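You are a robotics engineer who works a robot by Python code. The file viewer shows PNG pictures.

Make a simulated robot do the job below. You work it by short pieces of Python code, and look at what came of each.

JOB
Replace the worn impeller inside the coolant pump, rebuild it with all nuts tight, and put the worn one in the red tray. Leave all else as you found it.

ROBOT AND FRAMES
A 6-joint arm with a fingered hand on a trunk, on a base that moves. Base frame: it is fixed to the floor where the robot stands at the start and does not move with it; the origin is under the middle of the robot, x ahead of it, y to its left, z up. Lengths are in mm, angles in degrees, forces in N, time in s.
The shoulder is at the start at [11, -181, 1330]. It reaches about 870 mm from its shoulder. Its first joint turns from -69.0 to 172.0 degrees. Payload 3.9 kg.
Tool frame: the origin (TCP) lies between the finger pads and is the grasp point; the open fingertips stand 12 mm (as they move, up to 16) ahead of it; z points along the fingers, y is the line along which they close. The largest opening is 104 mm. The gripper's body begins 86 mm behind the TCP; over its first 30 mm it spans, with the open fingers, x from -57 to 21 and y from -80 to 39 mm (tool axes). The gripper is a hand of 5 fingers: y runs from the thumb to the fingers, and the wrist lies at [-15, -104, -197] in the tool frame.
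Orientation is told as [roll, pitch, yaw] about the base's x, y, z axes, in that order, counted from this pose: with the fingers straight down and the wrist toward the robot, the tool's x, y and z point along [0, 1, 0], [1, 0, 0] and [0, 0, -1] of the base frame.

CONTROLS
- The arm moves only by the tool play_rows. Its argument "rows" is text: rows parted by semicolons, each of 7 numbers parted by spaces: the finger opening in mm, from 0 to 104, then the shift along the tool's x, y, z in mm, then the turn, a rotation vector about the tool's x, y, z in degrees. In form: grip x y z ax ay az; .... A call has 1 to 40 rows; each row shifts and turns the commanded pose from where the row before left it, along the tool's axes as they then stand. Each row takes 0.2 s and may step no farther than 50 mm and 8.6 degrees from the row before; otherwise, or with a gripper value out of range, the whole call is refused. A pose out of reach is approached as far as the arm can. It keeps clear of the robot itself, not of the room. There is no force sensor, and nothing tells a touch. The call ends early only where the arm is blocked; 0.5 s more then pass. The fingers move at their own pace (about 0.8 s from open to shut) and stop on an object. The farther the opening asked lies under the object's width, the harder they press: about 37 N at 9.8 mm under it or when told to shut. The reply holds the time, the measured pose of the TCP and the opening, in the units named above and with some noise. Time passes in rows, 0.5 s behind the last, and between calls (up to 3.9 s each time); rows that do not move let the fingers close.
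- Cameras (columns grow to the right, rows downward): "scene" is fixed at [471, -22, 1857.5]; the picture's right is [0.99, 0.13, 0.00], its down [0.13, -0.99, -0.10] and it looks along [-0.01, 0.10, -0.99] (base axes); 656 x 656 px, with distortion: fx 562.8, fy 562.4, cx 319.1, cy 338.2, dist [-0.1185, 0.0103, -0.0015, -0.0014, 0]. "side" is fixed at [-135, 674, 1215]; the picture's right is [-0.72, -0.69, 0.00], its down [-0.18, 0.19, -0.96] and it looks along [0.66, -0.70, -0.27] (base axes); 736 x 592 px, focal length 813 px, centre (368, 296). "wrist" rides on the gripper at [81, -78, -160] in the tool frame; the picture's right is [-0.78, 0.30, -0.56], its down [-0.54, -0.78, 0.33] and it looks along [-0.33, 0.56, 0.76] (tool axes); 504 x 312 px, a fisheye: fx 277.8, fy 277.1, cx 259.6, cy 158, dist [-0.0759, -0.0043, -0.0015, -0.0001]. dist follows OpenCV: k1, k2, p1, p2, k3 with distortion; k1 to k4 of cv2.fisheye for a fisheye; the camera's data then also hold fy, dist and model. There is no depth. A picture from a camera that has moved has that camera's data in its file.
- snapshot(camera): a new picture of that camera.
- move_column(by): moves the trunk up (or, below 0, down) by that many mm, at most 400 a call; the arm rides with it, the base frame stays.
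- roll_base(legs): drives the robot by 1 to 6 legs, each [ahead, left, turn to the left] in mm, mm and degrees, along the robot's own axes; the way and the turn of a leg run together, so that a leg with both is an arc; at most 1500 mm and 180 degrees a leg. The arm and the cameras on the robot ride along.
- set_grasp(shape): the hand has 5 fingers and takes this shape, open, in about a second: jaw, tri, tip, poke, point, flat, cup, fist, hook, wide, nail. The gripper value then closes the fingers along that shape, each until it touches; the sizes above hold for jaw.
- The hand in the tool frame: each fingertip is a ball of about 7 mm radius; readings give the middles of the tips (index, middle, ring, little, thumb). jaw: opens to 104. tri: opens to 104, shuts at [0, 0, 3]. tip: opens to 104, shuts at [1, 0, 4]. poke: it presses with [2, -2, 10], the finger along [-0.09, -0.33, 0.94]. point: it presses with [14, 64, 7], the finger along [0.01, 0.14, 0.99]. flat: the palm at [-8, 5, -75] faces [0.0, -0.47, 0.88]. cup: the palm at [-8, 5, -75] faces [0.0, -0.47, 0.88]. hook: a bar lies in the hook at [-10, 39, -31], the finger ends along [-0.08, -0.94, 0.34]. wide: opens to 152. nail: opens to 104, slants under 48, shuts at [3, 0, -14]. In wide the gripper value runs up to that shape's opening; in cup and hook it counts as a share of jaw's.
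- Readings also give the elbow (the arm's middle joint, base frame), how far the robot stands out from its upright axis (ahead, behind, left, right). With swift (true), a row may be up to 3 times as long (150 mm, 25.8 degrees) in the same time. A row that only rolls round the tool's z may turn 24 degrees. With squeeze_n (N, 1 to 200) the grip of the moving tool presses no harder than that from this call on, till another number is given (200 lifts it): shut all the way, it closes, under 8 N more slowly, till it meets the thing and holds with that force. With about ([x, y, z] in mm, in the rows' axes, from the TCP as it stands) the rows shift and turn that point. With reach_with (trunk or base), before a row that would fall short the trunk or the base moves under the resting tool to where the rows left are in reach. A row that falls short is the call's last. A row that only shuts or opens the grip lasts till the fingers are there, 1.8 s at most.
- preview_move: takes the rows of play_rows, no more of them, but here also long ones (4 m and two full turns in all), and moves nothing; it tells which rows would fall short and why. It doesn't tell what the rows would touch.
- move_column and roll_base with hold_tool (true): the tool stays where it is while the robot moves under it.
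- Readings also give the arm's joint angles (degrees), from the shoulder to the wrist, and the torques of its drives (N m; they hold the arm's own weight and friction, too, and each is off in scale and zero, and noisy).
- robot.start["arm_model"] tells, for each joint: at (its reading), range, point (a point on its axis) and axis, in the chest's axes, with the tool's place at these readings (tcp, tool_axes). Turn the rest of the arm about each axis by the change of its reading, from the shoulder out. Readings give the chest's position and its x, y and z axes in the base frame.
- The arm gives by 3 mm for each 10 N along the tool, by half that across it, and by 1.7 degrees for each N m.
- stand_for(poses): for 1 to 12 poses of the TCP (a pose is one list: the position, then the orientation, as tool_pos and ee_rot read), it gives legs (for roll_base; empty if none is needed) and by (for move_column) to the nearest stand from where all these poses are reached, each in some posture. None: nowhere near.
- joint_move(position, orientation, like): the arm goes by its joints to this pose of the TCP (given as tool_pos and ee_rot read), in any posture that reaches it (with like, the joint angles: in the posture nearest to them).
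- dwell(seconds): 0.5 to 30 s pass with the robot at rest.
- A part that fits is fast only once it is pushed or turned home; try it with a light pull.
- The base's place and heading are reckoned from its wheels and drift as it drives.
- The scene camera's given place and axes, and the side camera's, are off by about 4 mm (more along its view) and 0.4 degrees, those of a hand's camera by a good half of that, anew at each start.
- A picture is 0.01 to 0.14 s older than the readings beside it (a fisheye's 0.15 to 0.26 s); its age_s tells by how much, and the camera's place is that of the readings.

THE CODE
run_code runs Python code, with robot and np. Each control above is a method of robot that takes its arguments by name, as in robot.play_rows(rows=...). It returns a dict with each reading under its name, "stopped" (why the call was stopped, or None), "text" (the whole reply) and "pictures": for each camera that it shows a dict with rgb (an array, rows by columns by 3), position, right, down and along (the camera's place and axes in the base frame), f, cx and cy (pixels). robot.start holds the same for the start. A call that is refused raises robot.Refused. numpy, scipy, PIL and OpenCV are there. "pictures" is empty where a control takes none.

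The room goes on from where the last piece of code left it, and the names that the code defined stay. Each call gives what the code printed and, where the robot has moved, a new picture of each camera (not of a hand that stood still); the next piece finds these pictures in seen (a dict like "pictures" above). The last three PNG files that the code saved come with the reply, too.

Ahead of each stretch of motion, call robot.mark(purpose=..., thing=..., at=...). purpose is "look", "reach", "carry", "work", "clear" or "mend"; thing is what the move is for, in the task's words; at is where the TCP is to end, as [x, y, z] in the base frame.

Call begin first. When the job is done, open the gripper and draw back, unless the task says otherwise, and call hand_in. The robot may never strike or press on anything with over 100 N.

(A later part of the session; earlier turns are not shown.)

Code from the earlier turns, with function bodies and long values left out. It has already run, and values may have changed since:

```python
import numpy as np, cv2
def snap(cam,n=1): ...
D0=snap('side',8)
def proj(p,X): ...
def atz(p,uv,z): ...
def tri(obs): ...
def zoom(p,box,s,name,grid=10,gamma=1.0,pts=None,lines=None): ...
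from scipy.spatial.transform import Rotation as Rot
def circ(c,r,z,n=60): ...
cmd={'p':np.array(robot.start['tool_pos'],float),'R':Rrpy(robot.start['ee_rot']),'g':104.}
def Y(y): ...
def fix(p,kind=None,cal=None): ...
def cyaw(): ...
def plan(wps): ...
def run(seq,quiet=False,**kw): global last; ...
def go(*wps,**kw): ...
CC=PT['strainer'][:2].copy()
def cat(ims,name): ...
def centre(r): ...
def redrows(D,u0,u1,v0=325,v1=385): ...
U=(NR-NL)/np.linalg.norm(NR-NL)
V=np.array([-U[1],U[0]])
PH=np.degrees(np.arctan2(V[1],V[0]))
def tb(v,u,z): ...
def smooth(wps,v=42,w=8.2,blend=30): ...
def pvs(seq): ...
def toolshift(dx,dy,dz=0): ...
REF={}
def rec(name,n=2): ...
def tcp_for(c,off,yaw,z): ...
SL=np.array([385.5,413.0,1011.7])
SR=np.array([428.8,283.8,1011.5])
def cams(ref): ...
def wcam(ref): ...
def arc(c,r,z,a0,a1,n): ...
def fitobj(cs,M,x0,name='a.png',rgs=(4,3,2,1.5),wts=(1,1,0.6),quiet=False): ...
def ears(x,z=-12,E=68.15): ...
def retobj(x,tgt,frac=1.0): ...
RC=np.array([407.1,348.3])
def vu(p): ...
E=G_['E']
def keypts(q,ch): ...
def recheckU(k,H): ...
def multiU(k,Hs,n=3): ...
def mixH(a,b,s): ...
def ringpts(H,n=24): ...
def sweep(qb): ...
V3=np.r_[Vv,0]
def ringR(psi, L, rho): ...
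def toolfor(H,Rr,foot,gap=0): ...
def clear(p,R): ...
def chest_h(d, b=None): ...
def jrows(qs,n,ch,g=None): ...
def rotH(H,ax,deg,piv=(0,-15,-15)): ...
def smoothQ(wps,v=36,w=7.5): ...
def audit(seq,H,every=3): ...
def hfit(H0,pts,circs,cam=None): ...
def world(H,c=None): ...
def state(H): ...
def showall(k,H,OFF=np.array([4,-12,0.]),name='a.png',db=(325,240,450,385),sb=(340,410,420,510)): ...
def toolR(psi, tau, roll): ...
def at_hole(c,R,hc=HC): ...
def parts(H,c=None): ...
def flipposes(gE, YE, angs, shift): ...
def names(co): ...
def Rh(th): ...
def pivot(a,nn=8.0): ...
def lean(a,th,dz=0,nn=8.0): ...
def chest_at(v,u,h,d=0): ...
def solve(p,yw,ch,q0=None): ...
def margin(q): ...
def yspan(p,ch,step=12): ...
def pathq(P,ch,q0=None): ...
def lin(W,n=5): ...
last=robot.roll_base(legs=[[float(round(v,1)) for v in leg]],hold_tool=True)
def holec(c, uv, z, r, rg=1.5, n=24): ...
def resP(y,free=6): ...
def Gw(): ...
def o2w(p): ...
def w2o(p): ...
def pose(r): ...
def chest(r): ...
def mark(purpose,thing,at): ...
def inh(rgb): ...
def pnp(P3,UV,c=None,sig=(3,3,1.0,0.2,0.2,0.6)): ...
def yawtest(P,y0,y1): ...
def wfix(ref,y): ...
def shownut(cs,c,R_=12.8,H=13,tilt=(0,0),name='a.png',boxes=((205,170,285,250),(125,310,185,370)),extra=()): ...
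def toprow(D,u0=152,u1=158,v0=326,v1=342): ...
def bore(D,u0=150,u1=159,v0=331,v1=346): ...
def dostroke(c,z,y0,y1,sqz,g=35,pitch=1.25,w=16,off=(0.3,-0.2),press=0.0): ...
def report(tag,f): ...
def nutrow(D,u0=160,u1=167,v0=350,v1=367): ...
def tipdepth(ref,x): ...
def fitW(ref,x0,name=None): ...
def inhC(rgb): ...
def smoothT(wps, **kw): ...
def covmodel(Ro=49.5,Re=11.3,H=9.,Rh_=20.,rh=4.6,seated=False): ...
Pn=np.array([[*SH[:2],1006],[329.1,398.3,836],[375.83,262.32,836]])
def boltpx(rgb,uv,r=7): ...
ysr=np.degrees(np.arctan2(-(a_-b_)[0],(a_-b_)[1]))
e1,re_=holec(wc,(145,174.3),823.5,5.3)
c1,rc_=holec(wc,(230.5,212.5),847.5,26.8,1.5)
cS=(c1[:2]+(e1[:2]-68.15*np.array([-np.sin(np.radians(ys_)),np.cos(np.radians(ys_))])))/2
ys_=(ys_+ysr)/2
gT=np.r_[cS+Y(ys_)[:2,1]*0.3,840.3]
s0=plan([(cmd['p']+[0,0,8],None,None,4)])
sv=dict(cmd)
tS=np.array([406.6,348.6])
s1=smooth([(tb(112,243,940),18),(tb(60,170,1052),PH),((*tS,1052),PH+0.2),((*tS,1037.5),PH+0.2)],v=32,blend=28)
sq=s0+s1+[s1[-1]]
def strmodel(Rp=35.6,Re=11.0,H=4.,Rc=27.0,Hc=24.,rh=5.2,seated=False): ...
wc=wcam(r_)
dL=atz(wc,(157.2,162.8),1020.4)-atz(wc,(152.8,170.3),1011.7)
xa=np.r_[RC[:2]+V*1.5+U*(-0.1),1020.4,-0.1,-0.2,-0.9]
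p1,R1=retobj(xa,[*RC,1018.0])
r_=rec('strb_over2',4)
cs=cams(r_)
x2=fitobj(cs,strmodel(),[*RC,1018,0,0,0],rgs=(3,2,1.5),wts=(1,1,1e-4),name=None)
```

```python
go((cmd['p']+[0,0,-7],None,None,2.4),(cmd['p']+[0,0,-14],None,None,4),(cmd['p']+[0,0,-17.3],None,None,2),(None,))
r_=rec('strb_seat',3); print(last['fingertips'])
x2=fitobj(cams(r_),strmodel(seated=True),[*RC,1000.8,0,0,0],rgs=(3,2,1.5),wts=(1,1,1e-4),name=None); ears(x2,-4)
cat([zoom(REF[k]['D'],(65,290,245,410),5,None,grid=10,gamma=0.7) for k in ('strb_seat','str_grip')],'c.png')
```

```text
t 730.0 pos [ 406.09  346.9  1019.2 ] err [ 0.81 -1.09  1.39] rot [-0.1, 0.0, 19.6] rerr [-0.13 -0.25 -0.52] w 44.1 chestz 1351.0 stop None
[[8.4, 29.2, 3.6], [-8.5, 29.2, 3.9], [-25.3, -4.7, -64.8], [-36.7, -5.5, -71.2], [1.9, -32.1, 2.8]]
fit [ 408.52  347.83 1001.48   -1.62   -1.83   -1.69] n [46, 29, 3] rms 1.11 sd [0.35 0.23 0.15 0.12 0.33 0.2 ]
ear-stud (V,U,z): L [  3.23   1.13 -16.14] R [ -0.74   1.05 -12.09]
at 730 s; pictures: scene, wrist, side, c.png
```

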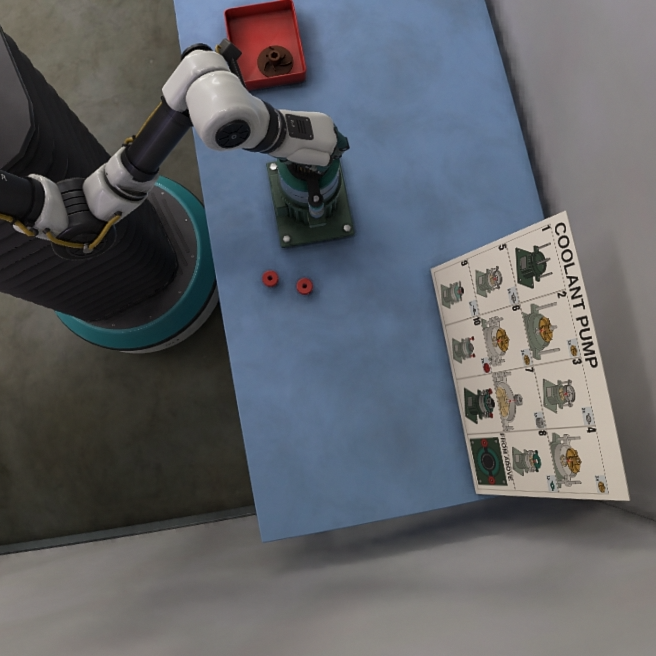

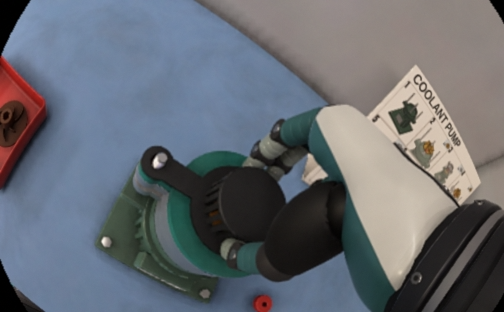

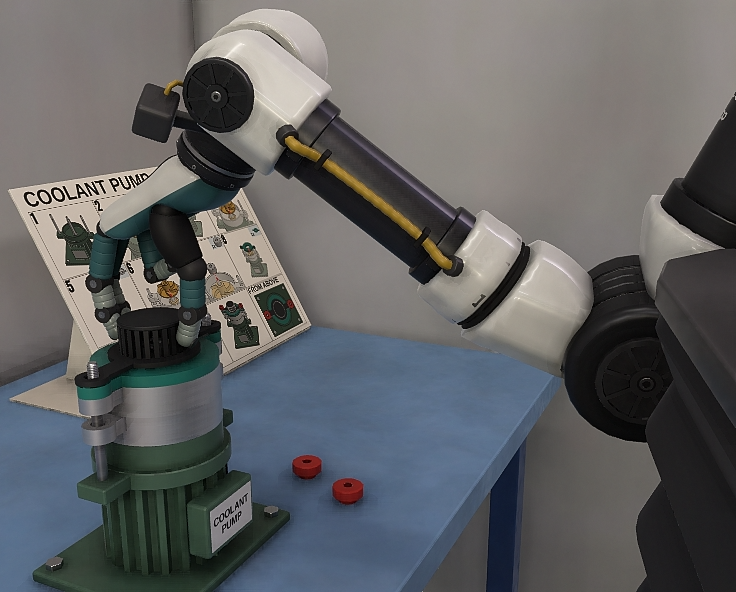

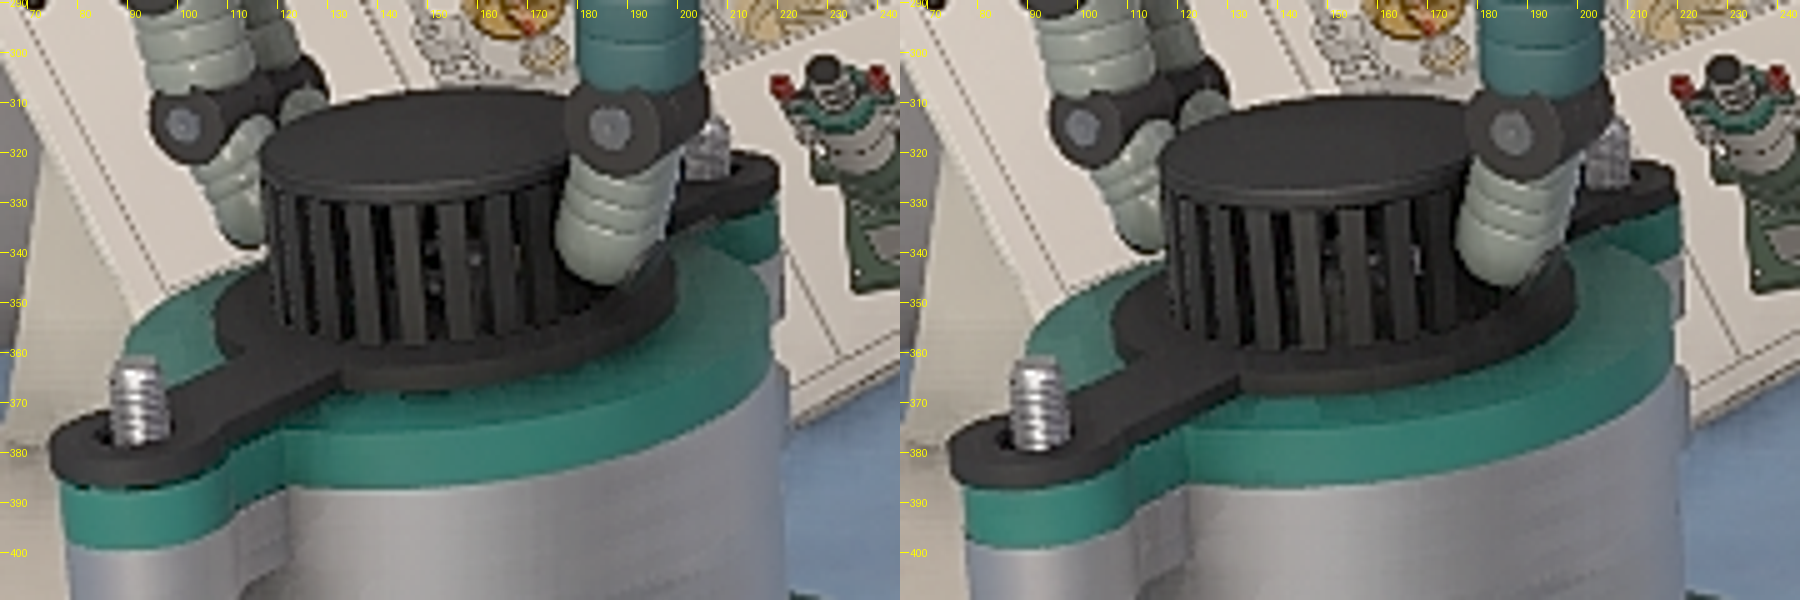

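```python
go((cmd['p']+[0,0,-1.2],Rot.from_rotvec(np.radians(0.7)*V3).as_matrix()@cmd['R']),(None,None,66),quiet=True); print(last['fingertips'])
Dn=snap('side',2)
RN=np.array([420.4,177.6])
mark('reach','red nut',[*RN,834])
s0=[(cmd['p']+[0,0,10],Y(cyaw()),66.)]
sv=dict(cmd); cmd['p'],cmd['R']=s0[-1][0],s0[-1][1]
s1=smooth([((*CC,1052),22,66),(tb(-25,145,1048),45,48),(tb(-42,166,950),56,44),((*RN,858),56,44)],v=40,blend=26); cmd.update(sv)
sq=s0+s1+[s1[-1]]; print([vu(p).astype(int).tolist() for p,R,g in sq])
if pvs(sq) and last['fingertips'][4][1]<-38:
    run(sq); r_=rec('nr_hover',3); wc=wcam(r_)
    cat([zoom(r_['W'],(195,170,285,260),8,None,grid=10),zoom(r_['D'],(270,425,370,515),8,None,grid=10)],'a.png')
    cat([zoom(D,(65,290,245,410),5,None,grid=10,gamma=0.7) for D in (r_['D'],D0)],'c.png')
```

```text
[[9.2, 40.1, 4.0], [-8.6, 41.0, 3.7], [-25.4, -6.1, -59.8], [-36.8, -7.4, -62.9], [-0.5, -42.1, 2.9]]
[[-2, 0, 1027], [-1, 2, 1046], [-7, 39, 1051], [-13, 78, 1050], [-20, 117, 1049], [-28, 148, 1031], [-34, 157, 994], [-40, 164, 956], [-42, 166, 917], [-42, 166, 878], [-42, 166, 858], [-42, 166, 858]]
12 would fall short: row 6 (row 6: the arm can't take that pose from this posture; short by 30.0 mm and 5.0 degrees; another posture of the arm reaches the last pose; with reach_with the robot looks for a place from which the rows are in reach)
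at 732 s; pictures: scene, wrist, side
```

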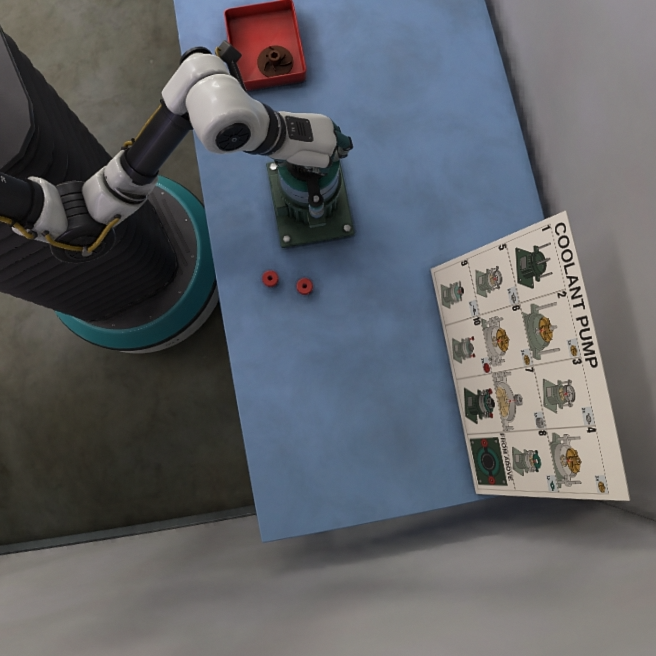

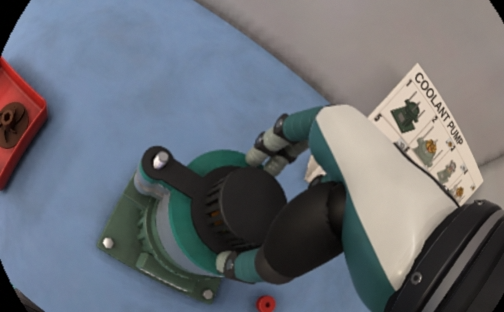

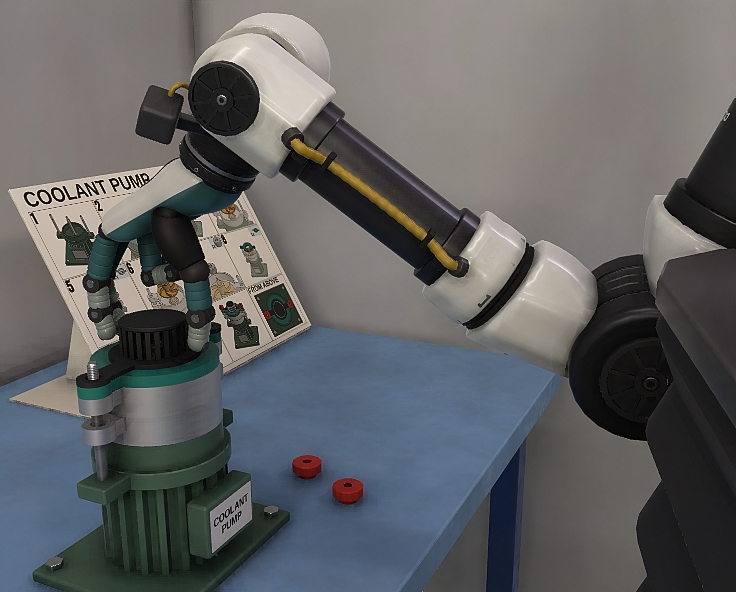

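```python
ch_=chest(last)
for yw in (30,42,56):
    print(yw)
    for v,u,z in [(-42,166,834),(-42,166,900),(-42,166,950),(-20,155,950),(0,150,1000),(20,140,1045),(40,135,1048),(-100,140,834),(-100,140,880),(-60,145,920)]:
        q_,e,er=solve(tb(v,u,z),yw,ch_); print('  ',(v,u,z),np.round(q_).astype(int).tolist(),round(e,1))
sv=dict(cmd); cmd['p'],cmd['R']=s0[-1][0],s0[-1][1]
s1=smooth([((*CC,1052),20,66),(tb(35,140,1046),32,48),(tb(0,155,955),42,44),(tb(-42,166,885),44,44),((*RN,858),44,44)],v=40,blend=26); cmd.update(sv)
sq=s0+s1+[s1[-1]]; print([vu(p).astype(int).tolist() for p,R,g in sq]); pvs(sq)
```

```text
30
   (-42, 166, 834) [-11, 38, 0, 93, 32, -45, 10] 0.0
   (-42, 166, 900) [-15, 49, 0, 104, 35, -49, 21] 0.0
   (-42, 166, 950) [-21, 62, 0, 111, 37, -47, 33] 0.0
   (-20, 155, 950) [-11, 53, 0, 108, 38, -56, 23] 0.0
   (0, 150, 1000) [-5, 56, 0, 110, 42, -62, 24] 0.0
   (20, 140, 1045) [4, 55, 0, 110, 44, -71, 22] 0.0
   (40, 135, 1048) [11, 48, 0, 106, 41, -76, 17] 0.0
   (-100, 140, 834) [-22, 38, 0, 104, 23, -44, 20] 0.0
   (-100, 140, 880) [-26, 47, 0, 112, 24, -46, 29] 0.0
   (-60, 145, 920) [-20, 52, 0, 112, 31, -51, 29] 0.0
42
   (-42, 166, 834) [-10, 42, 0, 92, 47, -45, -9] 0.0
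   (-42, 166, 900) [-15, 53, 0, 103, 49, -46, 4] 0.0
   (-42, 166, 950) [-22, 67, 0, 109, 51, -40, 17] 0.0
   (-20, 155, 950) [-11, 57, 0, 106, 51, -51, 8] 0.0
   (0, 150, 1000) [-5, 61, 0, 108, 54, -57, 10] 0.0
   (20, 140, 1045) [4, 59, 0, 108, 56, -66, 9] 0.0
   (40, 135, 1048) [12, 52, 0, 103, 52, -73, 4] 0.0
   (-100, 140, 834) [-22, 42, 0, 104, 38, -41, 3] 0.0
   (-100, 140, 880) [-27, 52, 0, 111, 37, -40, 15] 0.0
   (-60, 145, 920) [-21, 57, 0, 110, 44, -45, 14] 0.0
56
   (-42, 166, 834) [-6, 44, 0, 88, 63, -49, -31] 0.0
   (-42, 166, 900) [-12, 56, 0, 99, 66, -47, -19] 0.0
   (-42, 166, 950) [-19, 69, 0, 106, 71, -40, -9] 0.0
   (-20, 155, 950) [-8, 59, 0, 102, 67, -52, -14] 0.0
   (0, 150, 1000) [-2, 62, 0, 103, 69, -58, -11] 0.0
   (20, 140, 1045) [7, 60, 0, 103, 68, -67, -10] 0.0
   (40, 135, 1048) [15, 53, 0, 98, 64, -74, -14] 0.0
   (-100, 140, 834) [-20, 47, 0, 101, 56, -42, -19] 0.0
   (-100, 140, 880) [-26, 57, 0, 109, 56, -38, -7] 0.0
   (-60, 145, 920) [-19, 61, 0, 107, 62, -43, -8] 0.0
[[-2, 0, 1027], [0, 1, 1044], [9, 34, 1051], [17, 69, 1049], [26, 104, 1048], [31, 137, 1038], [19, 147, 1005], [6, 152, 972], [-9, 157, 940], [-28, 162, 909], [-42, 166, 876], [-42, 166, 858], [-42, 166, 858]]
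13 every row is in reach
at 732 s; pictures: scene, wrist, side
```

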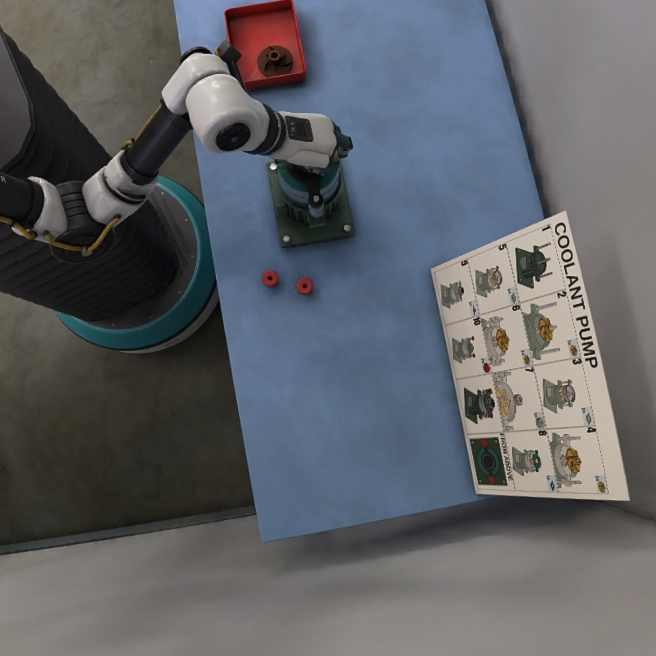

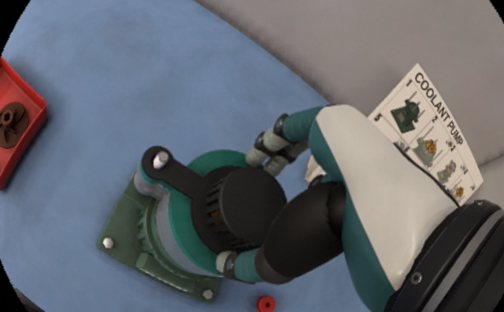

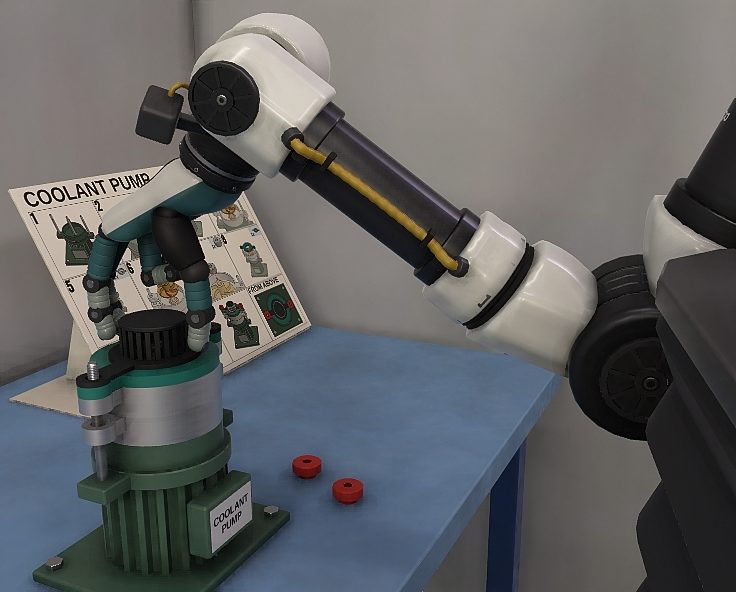

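```python
mark('reach','red nut',[*RN,834]); run(sq); r_=rec('nr_hover',3); wc=wcam(r_)
cat([zoom(r_['W'],(195,170,285,260),8,None,grid=10),zoom(r_['D'],(270,425,370,515),8,None,grid=10)],'a.png')
cat([zoom(D,(65,290,245,410),5,None,grid=10,gamma=0.7) for D in (r_['D'],D0)],'c.png')
```

```text
t 735.0 pos [421.45 175.87 859.2 ] err [ 1.05 -1.73  1.2 ] rot [0.1, -0.1, 43.8] rerr [ 0.14 -0.   -0.65] w 43.3 chestz 1350.1 stop None
at 735 s; pictures: scene, wrist, side, a.png, c.png
```

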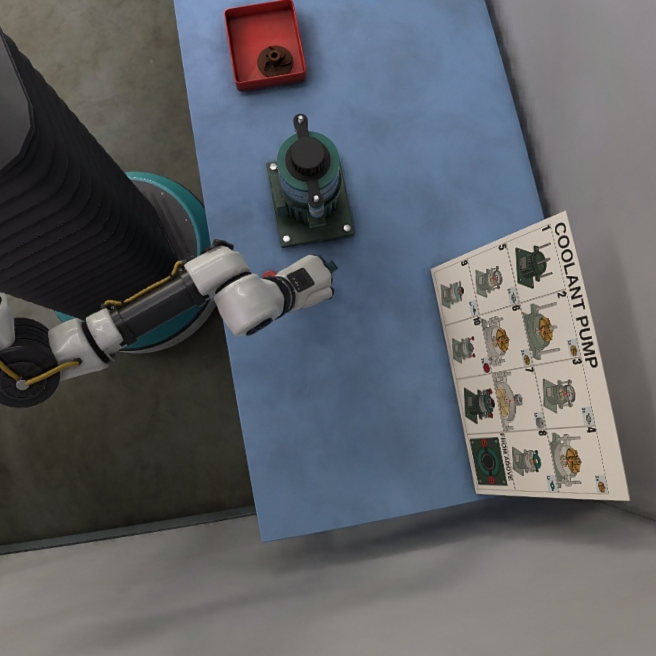

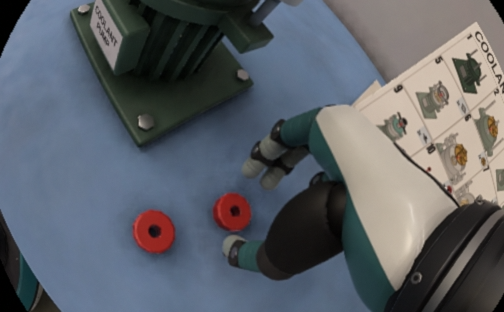

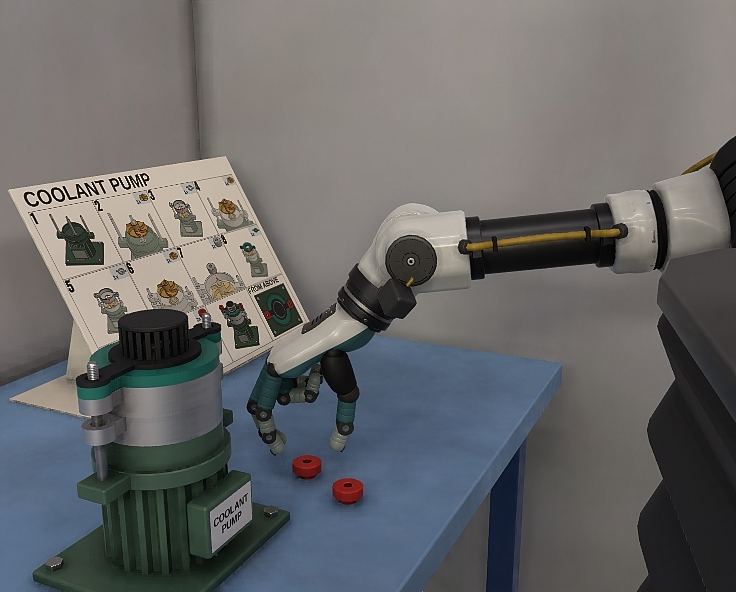

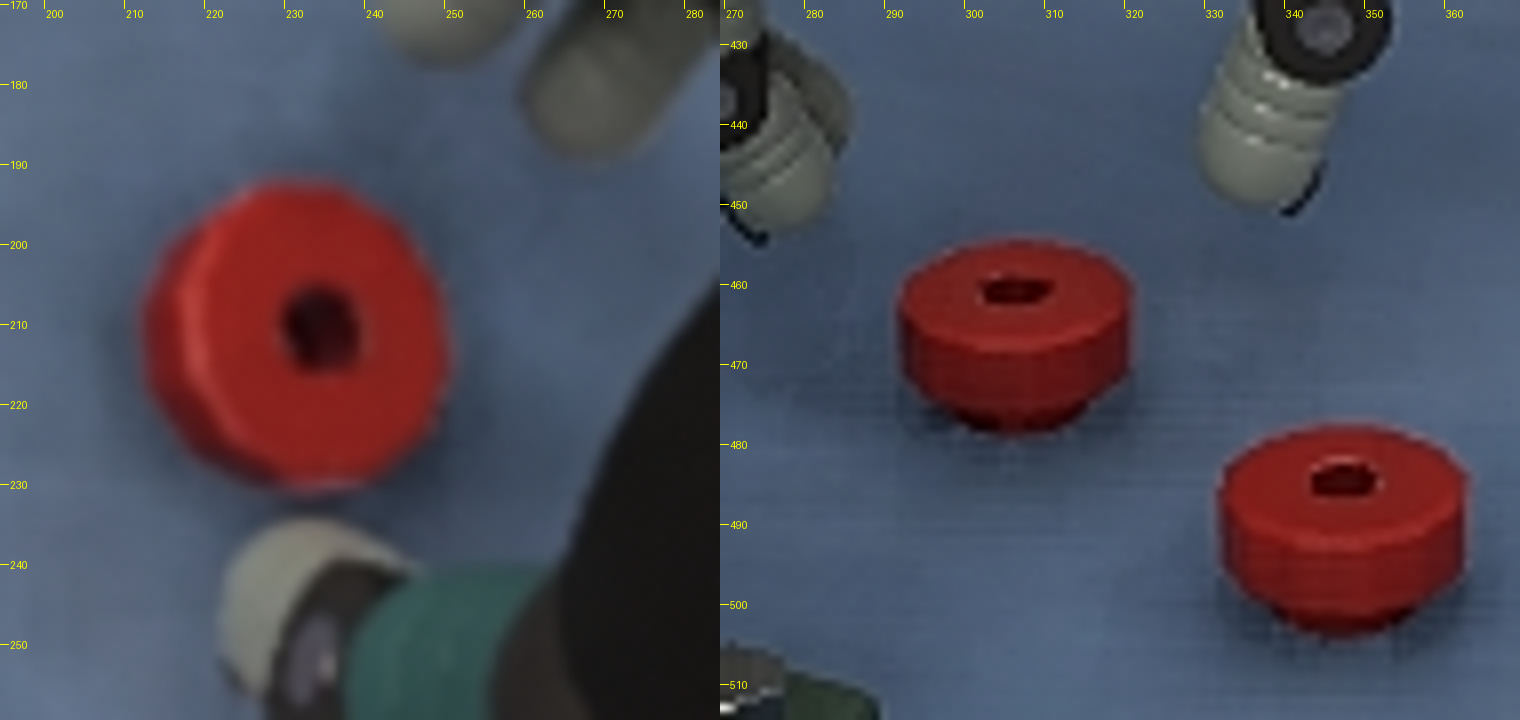

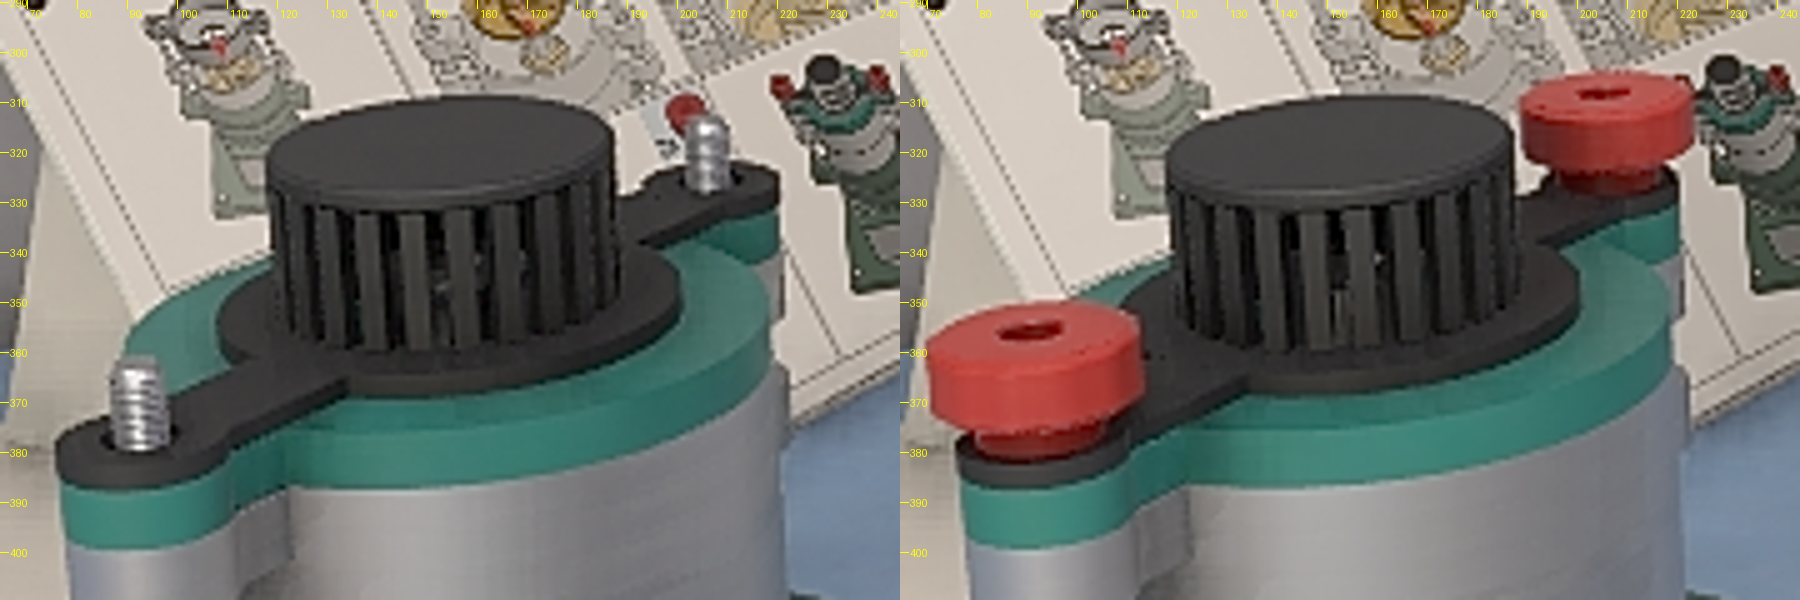

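```python
hm=atz(wc,(234.3,210.8),834.0); hc,rr=holec(wc,(234.3,210.8),834.0,4.6); print(hm,hc,rr,tri([(wc,(234.3,210.8)),(fix(r_['D']),(306.5,461.0))]))
gN=np.r_[(hm[:2]+hc[:2])/2+Y(44)[:2,1]*0.3,832.6]; mark('reach','red nut',gN)
go(([gN[0],gN[1],845],44,43,14),(gN,44,43,6.5),(None,),(None,None,14),(None,),squeeze_n=14); print(last['fingertips'],centre(last))
r_=rec('nr_grip',2)
cat([zoom(r_['W'],(205,160,295,250),8,None,grid=10),zoom(r_['D'],(270,425,350,495),10,None,grid=10)],'a.png')
```

```text
[422.02 178.62 834.  ] [422.46 178.41 834.  ] 3.9725438445475216 (array([421.28, 178.55, 834.96]), [array([-0.1,  0.2]), array([-0.2, -0. ])])
t 737.3 pos [422.88 178.86 833.6 ] err [0.42 0.13 1.  ] rot [0.1, -0.1, 43.9] rerr [ 0.14 -0.   -0.55] w 23.5 chestz 1350.1 stop None
[[8.9, 18.6, 4.8], [-8.7, 17.6, 3.6], [-25.7, -7.3, -61.0], [-36.4, -8.2, -67.0], [0.3, -18.8, 3.3]] (array([1.09, 0.71]), np.float64(19.52344161086464), array([422.64, 180.15, 829.7 ]))
at 737 s; pictures: scene, wrist, side, a.png
```

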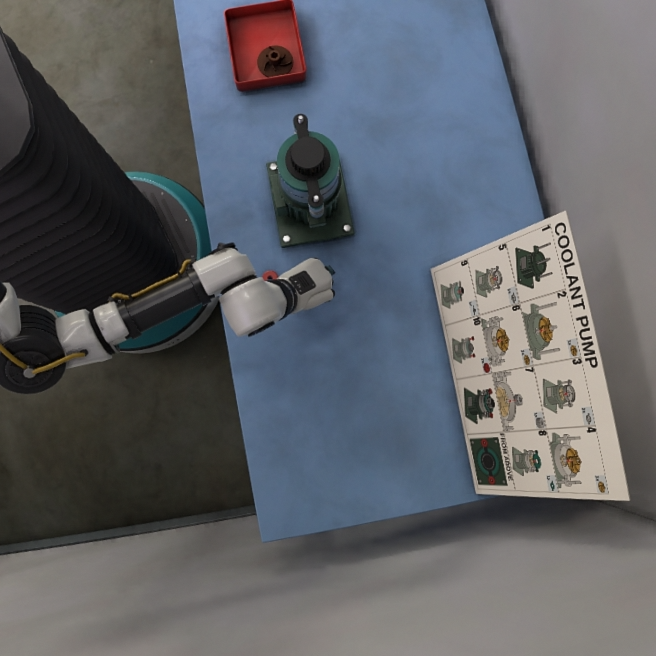

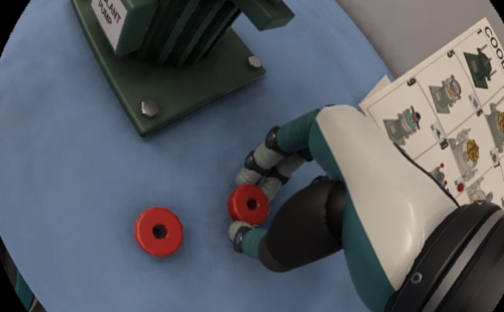

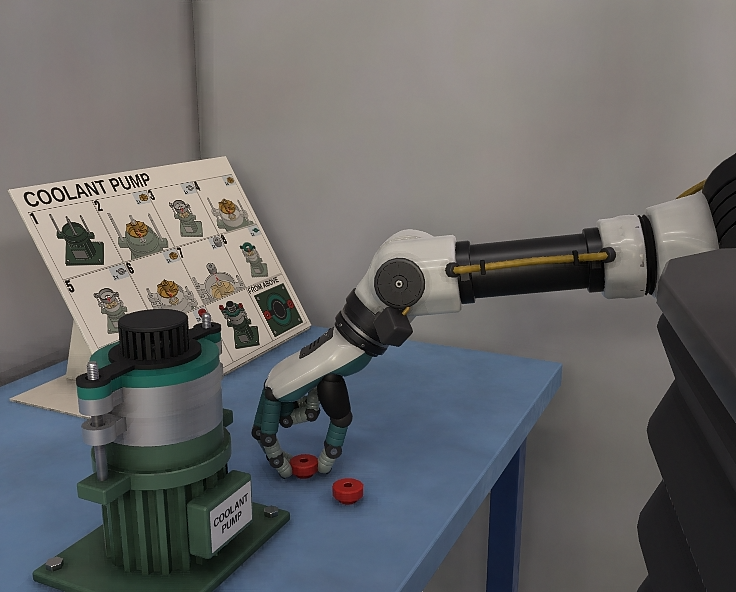

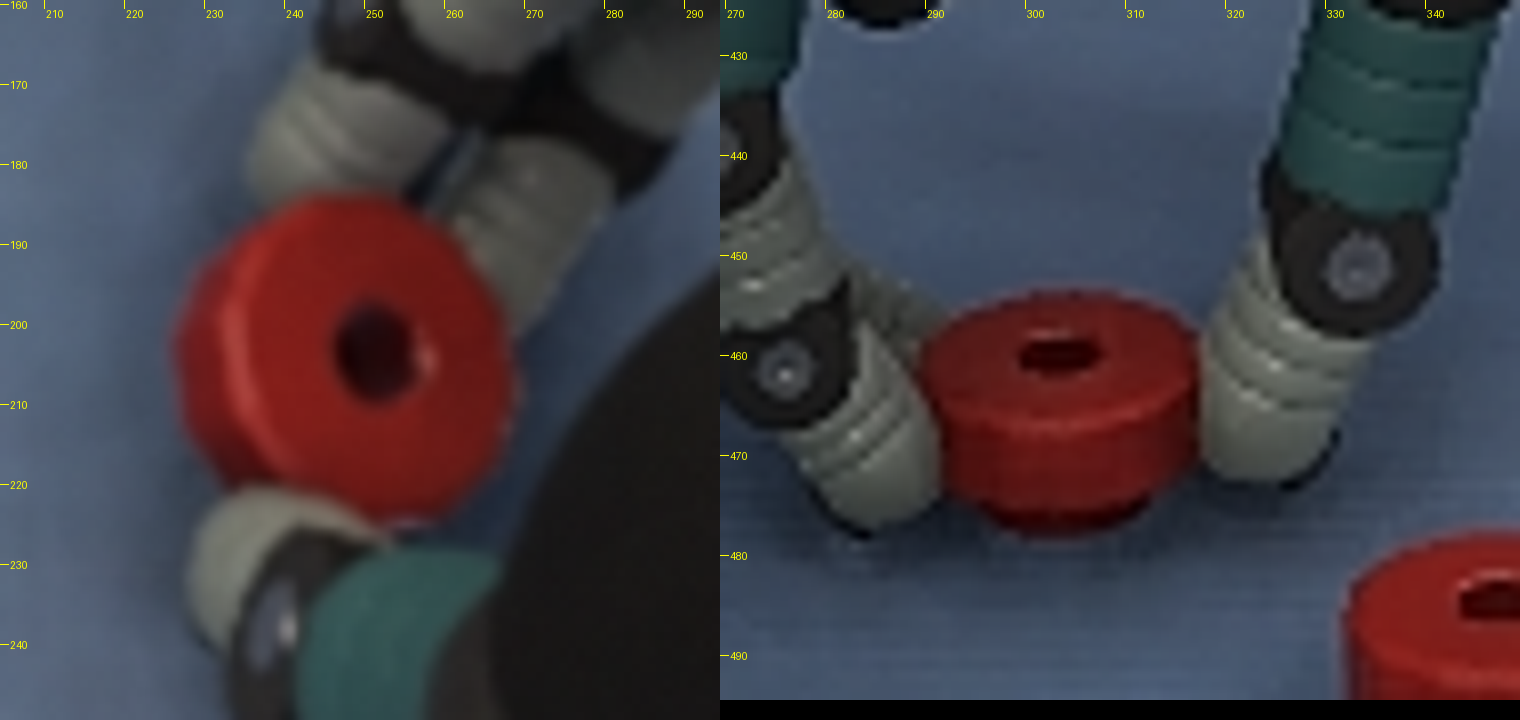

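```python
tR=tcp_for(SR[:2]+[-1.2,0.3],(0.8,0.6),56,1029.3); mark('carry','red nut',[*SR[:2],1020])
s0=plan([(cmd['p']+[0,0,8],None,None,4)])
sv=dict(cmd); cmd['p']=s0[-1][0]
s1=smooth([(tb(-40,164,885),44),(tb(2,150,955),46),(tb(22,122,1042),52),((tR[0],tR[1],1043),56),(tR,56)],v=33,blend=22); cmd.update(sv)
sq=s0+s1+[s1[-1]]; print([vu(p).astype(int).tolist() for p,R,g in sq])
if pvs(sq):
    run(sq); r_=rec('nr_over',4); wc=wcam(r_); print(last['fingertips'],centre(last))
    cat([zoom(r_['W'],(200,160,290,250),8,None,grid=10,gamma=0.8),zoom(r_['D'],(170,270,240,340),11,None,grid=10,gamma=0.8)],'a.png')
    zoom(r_['W'],(90,40,330,280),4.5,'b.png',grid=10,pts=proj(wc,np.array([SL,[*SR[:2],1001],*Pn[1:]])))
```

```text
[[-39, 166, 837], [-39, 166, 841], [-40, 165, 856], [-36, 163, 887], [-22, 158, 914], [-7, 153, 941], [5, 146, 969], [12, 136, 998], [18, 127, 1027], [14, 103, 1042], [1, 74, 1041], [-1, 68, 1029], [-1, 68, 1029]]
13 every row is in reach
t 740.4 pos [ 430.08  281.61 1029.5 ] err [ 2.15 -1.55  0.2 ] rot [-0.2, -0.4, 55.9] rerr [ 0.22 -0.39 -0.55] w 23.3 chestz 1350.6 stop None
[[8.9, 18.6, 4.8], [-8.7, 17.6, 3.6], [-25.1, -5.2, -65.8], [-36.9, -5.4, -71.3], [0.3, -18.8, 3.3]] (array([1.09, 0.71]), np.float64(19.52344161086464), array([ 429.61,  282.82, 1025.6 ]))
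at 740 s; pictures: scene, wrist, side, a.png, b.png
```

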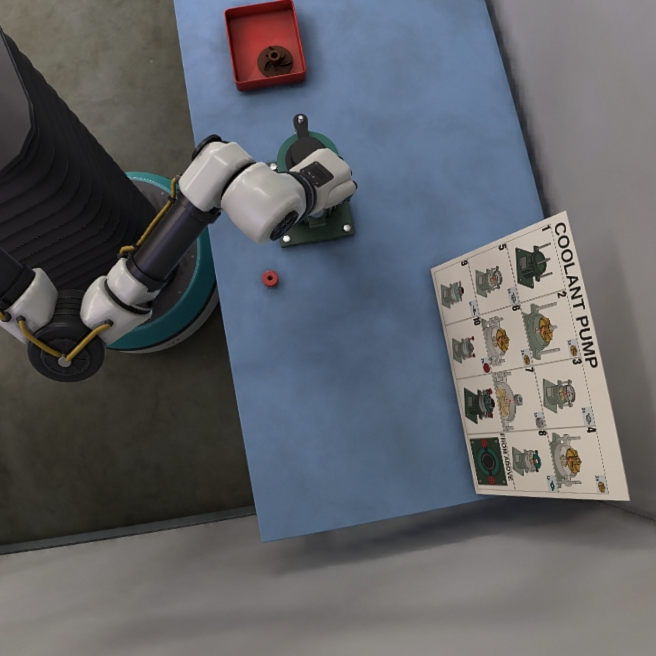

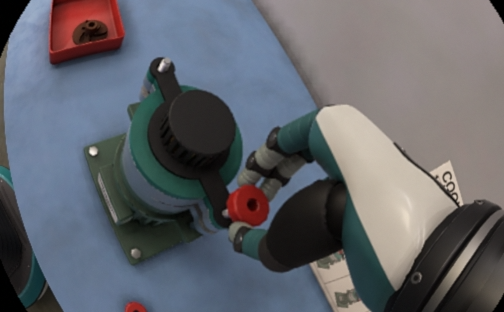

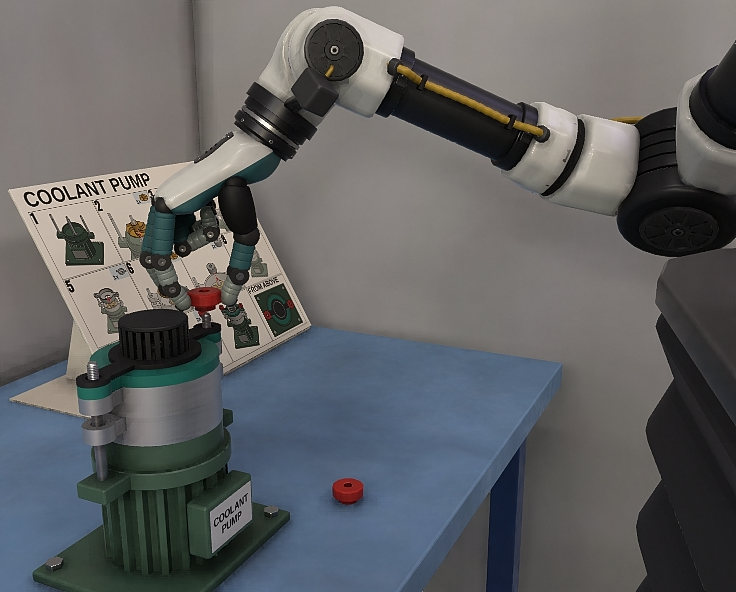

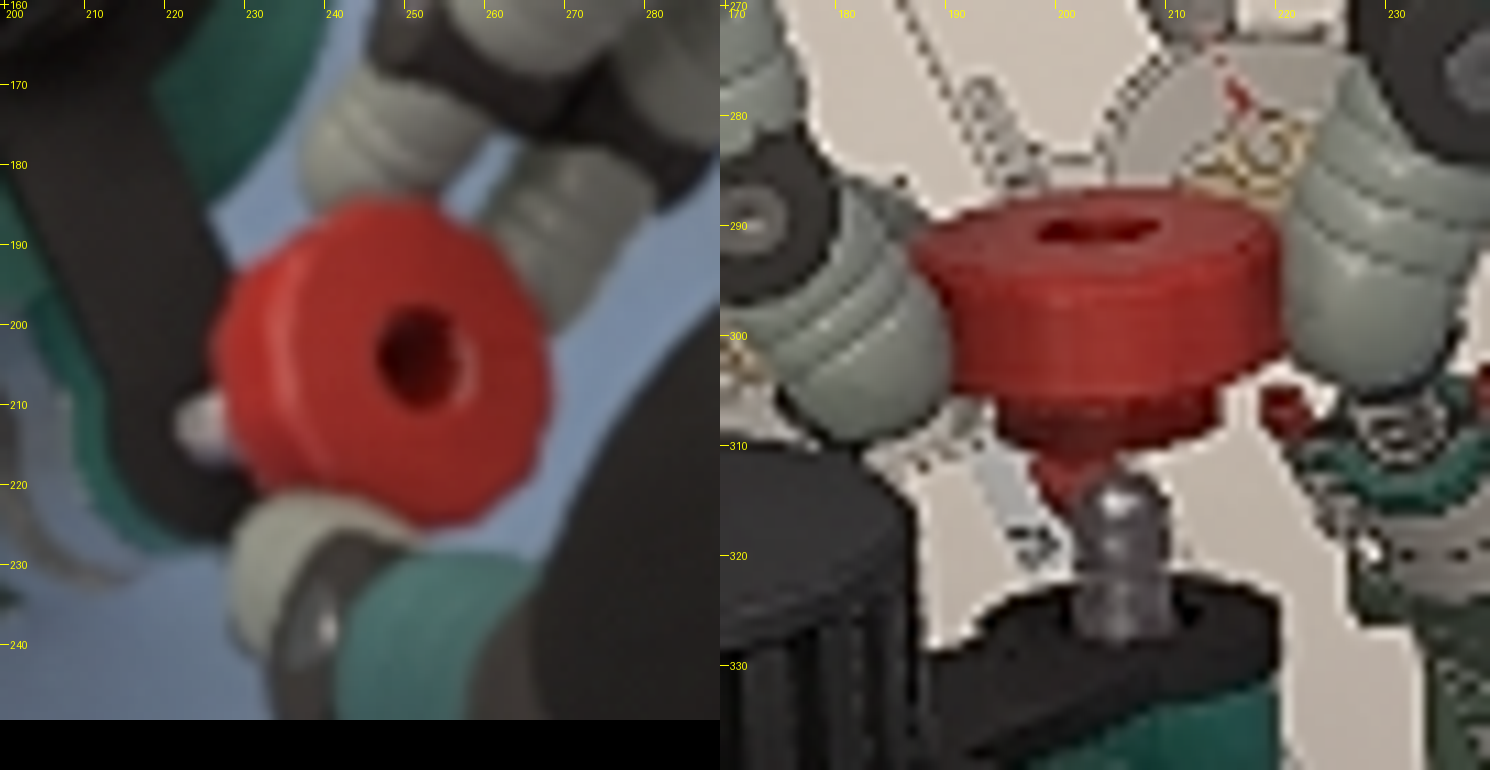

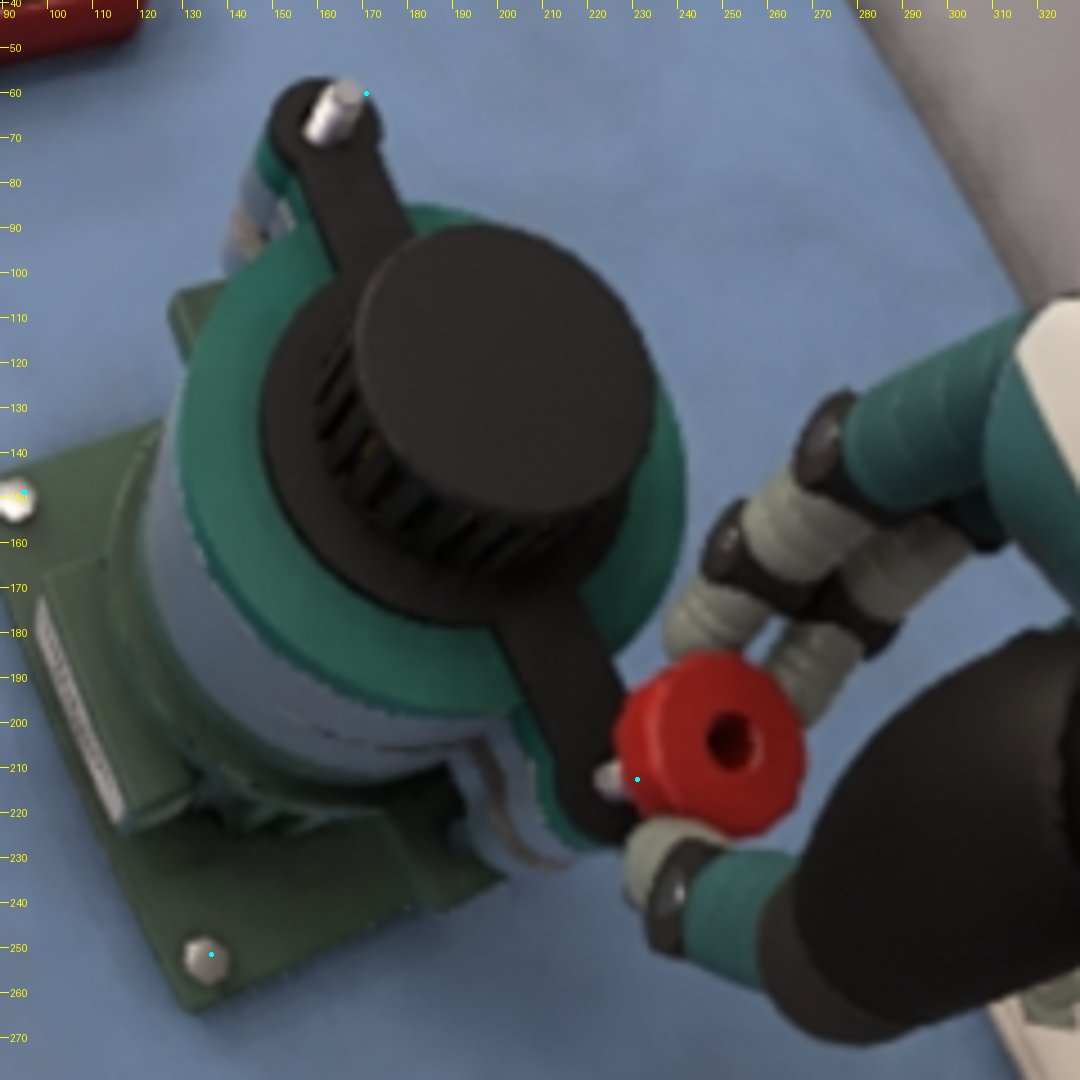

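```python
Dx=fix(r_['D'])
for P_,U_ in ((np.array([SL,*Pn[1:]]),[(166.8,60.6),(93.0,150.8),(135.5,252.9)]),(np.array([SL,*Pn[1:],[*SR[:2],1001]]),[(166.8,60.6),(93.0,150.8),(135.5,252.9),(226.3,213.3)])):
    y=pnp(P_,np.array(U_)); wc=wfix(r_,y); tt,rs=tri([(wc,(252.0,204.3)),(Dx,(204.0,290.4))]); print(tt,rs,tt[:2]-SR[:2],proj(wc,np.array([*SR[:2],1001])))
print('axis in side',proj(Dx,np.array([[*SR[:2],z] for z in (1001,1011.5,1016,1031)])), 'orig nut',atz(fix(D0),(202.5+1,308.3),1015.9))
def showred(cs,c,boxes,name='a.png',extra=()):
    ims=[]
    for cam,b in zip(cs,boxes):
        L=[proj(cam,np.array(c)+circ((0,0),r,z)) for r,z in ((15,0),(15,-10),(9.3,-15),(4.4,0))]+[proj(cam,e) for e in extra]
        ims.append(zoom(cam,b,760/(b[2]-b[0]),None,grid=10,gamma=0.8,lines=L))
    cat(ims,name)
showred([wc,Dx],tt,((205,170,285,250),(175,278,235,338)),extra=[circ(SR,4,1001),circ(SR,3,1011.5)])
```

```text
pnp [ 2.38  0.55 -0.23  0.14  0.12 -0.58] res [ 0.4  0.6 -0.7 -0.7  0.1 -0.1] sd [0.63 0.71 0.64 0.18 0.15 0.25]
[ 429.92  284.4  1031.84] [array([-0.7,  0.9]), array([-0.9, -0.4])] [1.12 0.6 ] [228.94 213.67]
pnp [ 3.58  0.    0.58  0.33  0.3  -0.08] res [-0.9  1.  -0.  -1.2 -1.7 -0.8  2.   0.2] sd [0.43 0.34 0.55 0.14 0.14 0.19]
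[ 431.49  283.73 1031.6 ] [array([-1.1,  1.3]), array([-1.3, -0.6])] [ 2.69 -0.07] [227.1  213.39]
axis in side [[206.32 324.44]
 [205.7  312.85]
 [205.43 307.85]
 [204.53 291.08]] orig nut [ 429.    285.69 1015.9 ]
at 740 s; pictures: a.png
```

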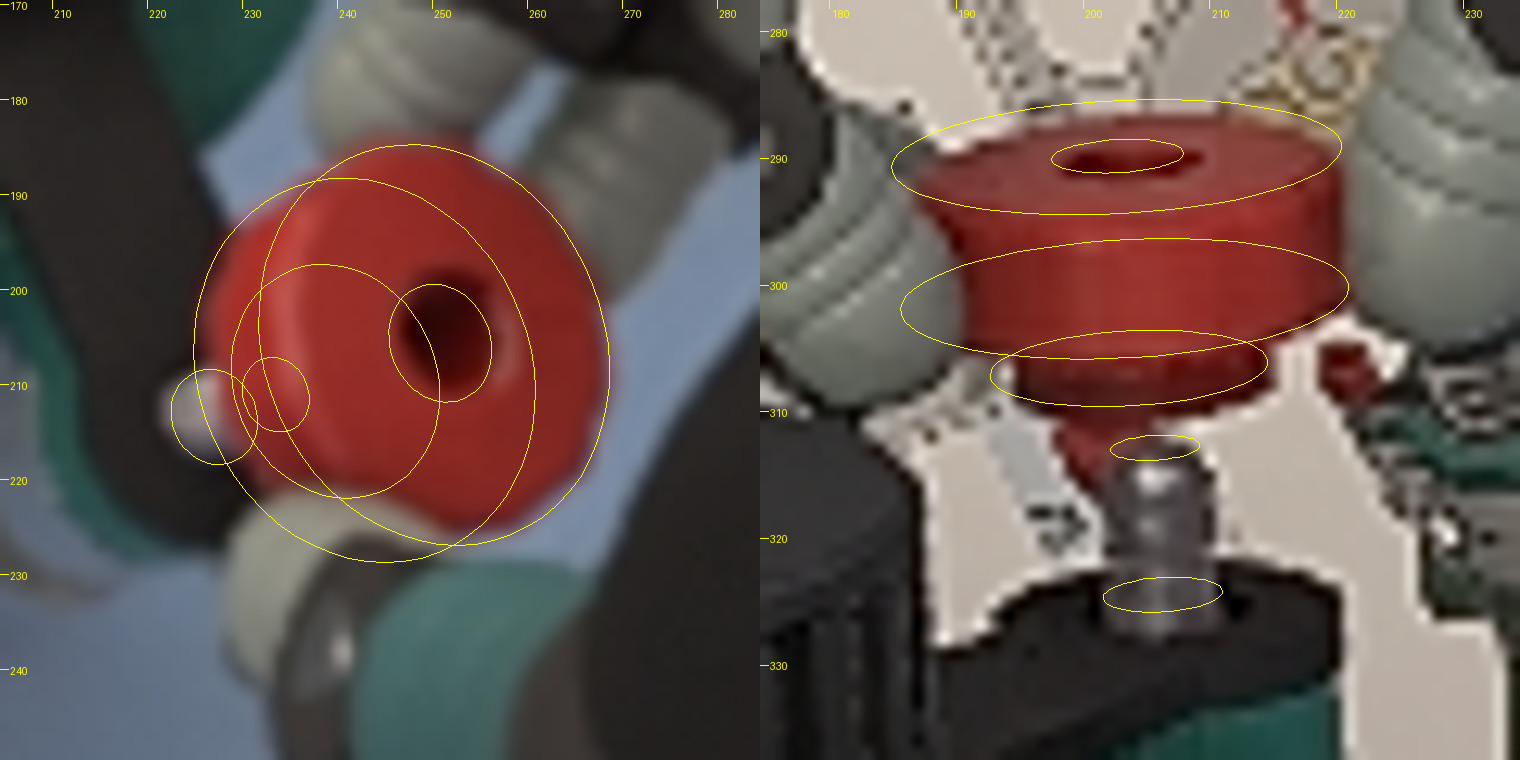

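```python
p1=toolshift(0.7,-0.35,0)
go((p1-[0,0,2],None,None,2.3),(p1-[0,0,11.3],None,None,2.3),(None,))
r_=rec('nr_on',3); print(last['fingertips'],last['joint torques'])
cat([zoom(r_['W'],(200,160,290,250),7,None,grid=10,gamma=0.8),zoom(r_['D'],(175,283,235,338),11,None,grid=10,gamma=0.8),zoom(D0,(175,283,235,338),11,None,grid=10,gamma=0.8)],'a.png')
print(redrows(r_['D'],207,213,285,330),redrows(D0,207,213,285,330))
```

```text
t 743.0 pos [ 428.39  282.02 1019.1 ] err [ 1.23 -1.24  1.1 ] rot [-0.1, -0.4, 55.9] rerr [ 0.27 -0.31 -0.55] w 22.6 chestz 1350.6 stop None
[[9.1, 17.7, 3.7], [-9.0, 16.6, 2.8], [-24.9, -4.3, -65.9], [-36.9, -5.4, -71.3], [0.3, -18.8, 3.3]] [8.29, 9.19, 0.36, 4.69, -0.55, 0.44, 0.02]
298.78 303.46
at 743 s; pictures: scene, wrist, side, a.png
```

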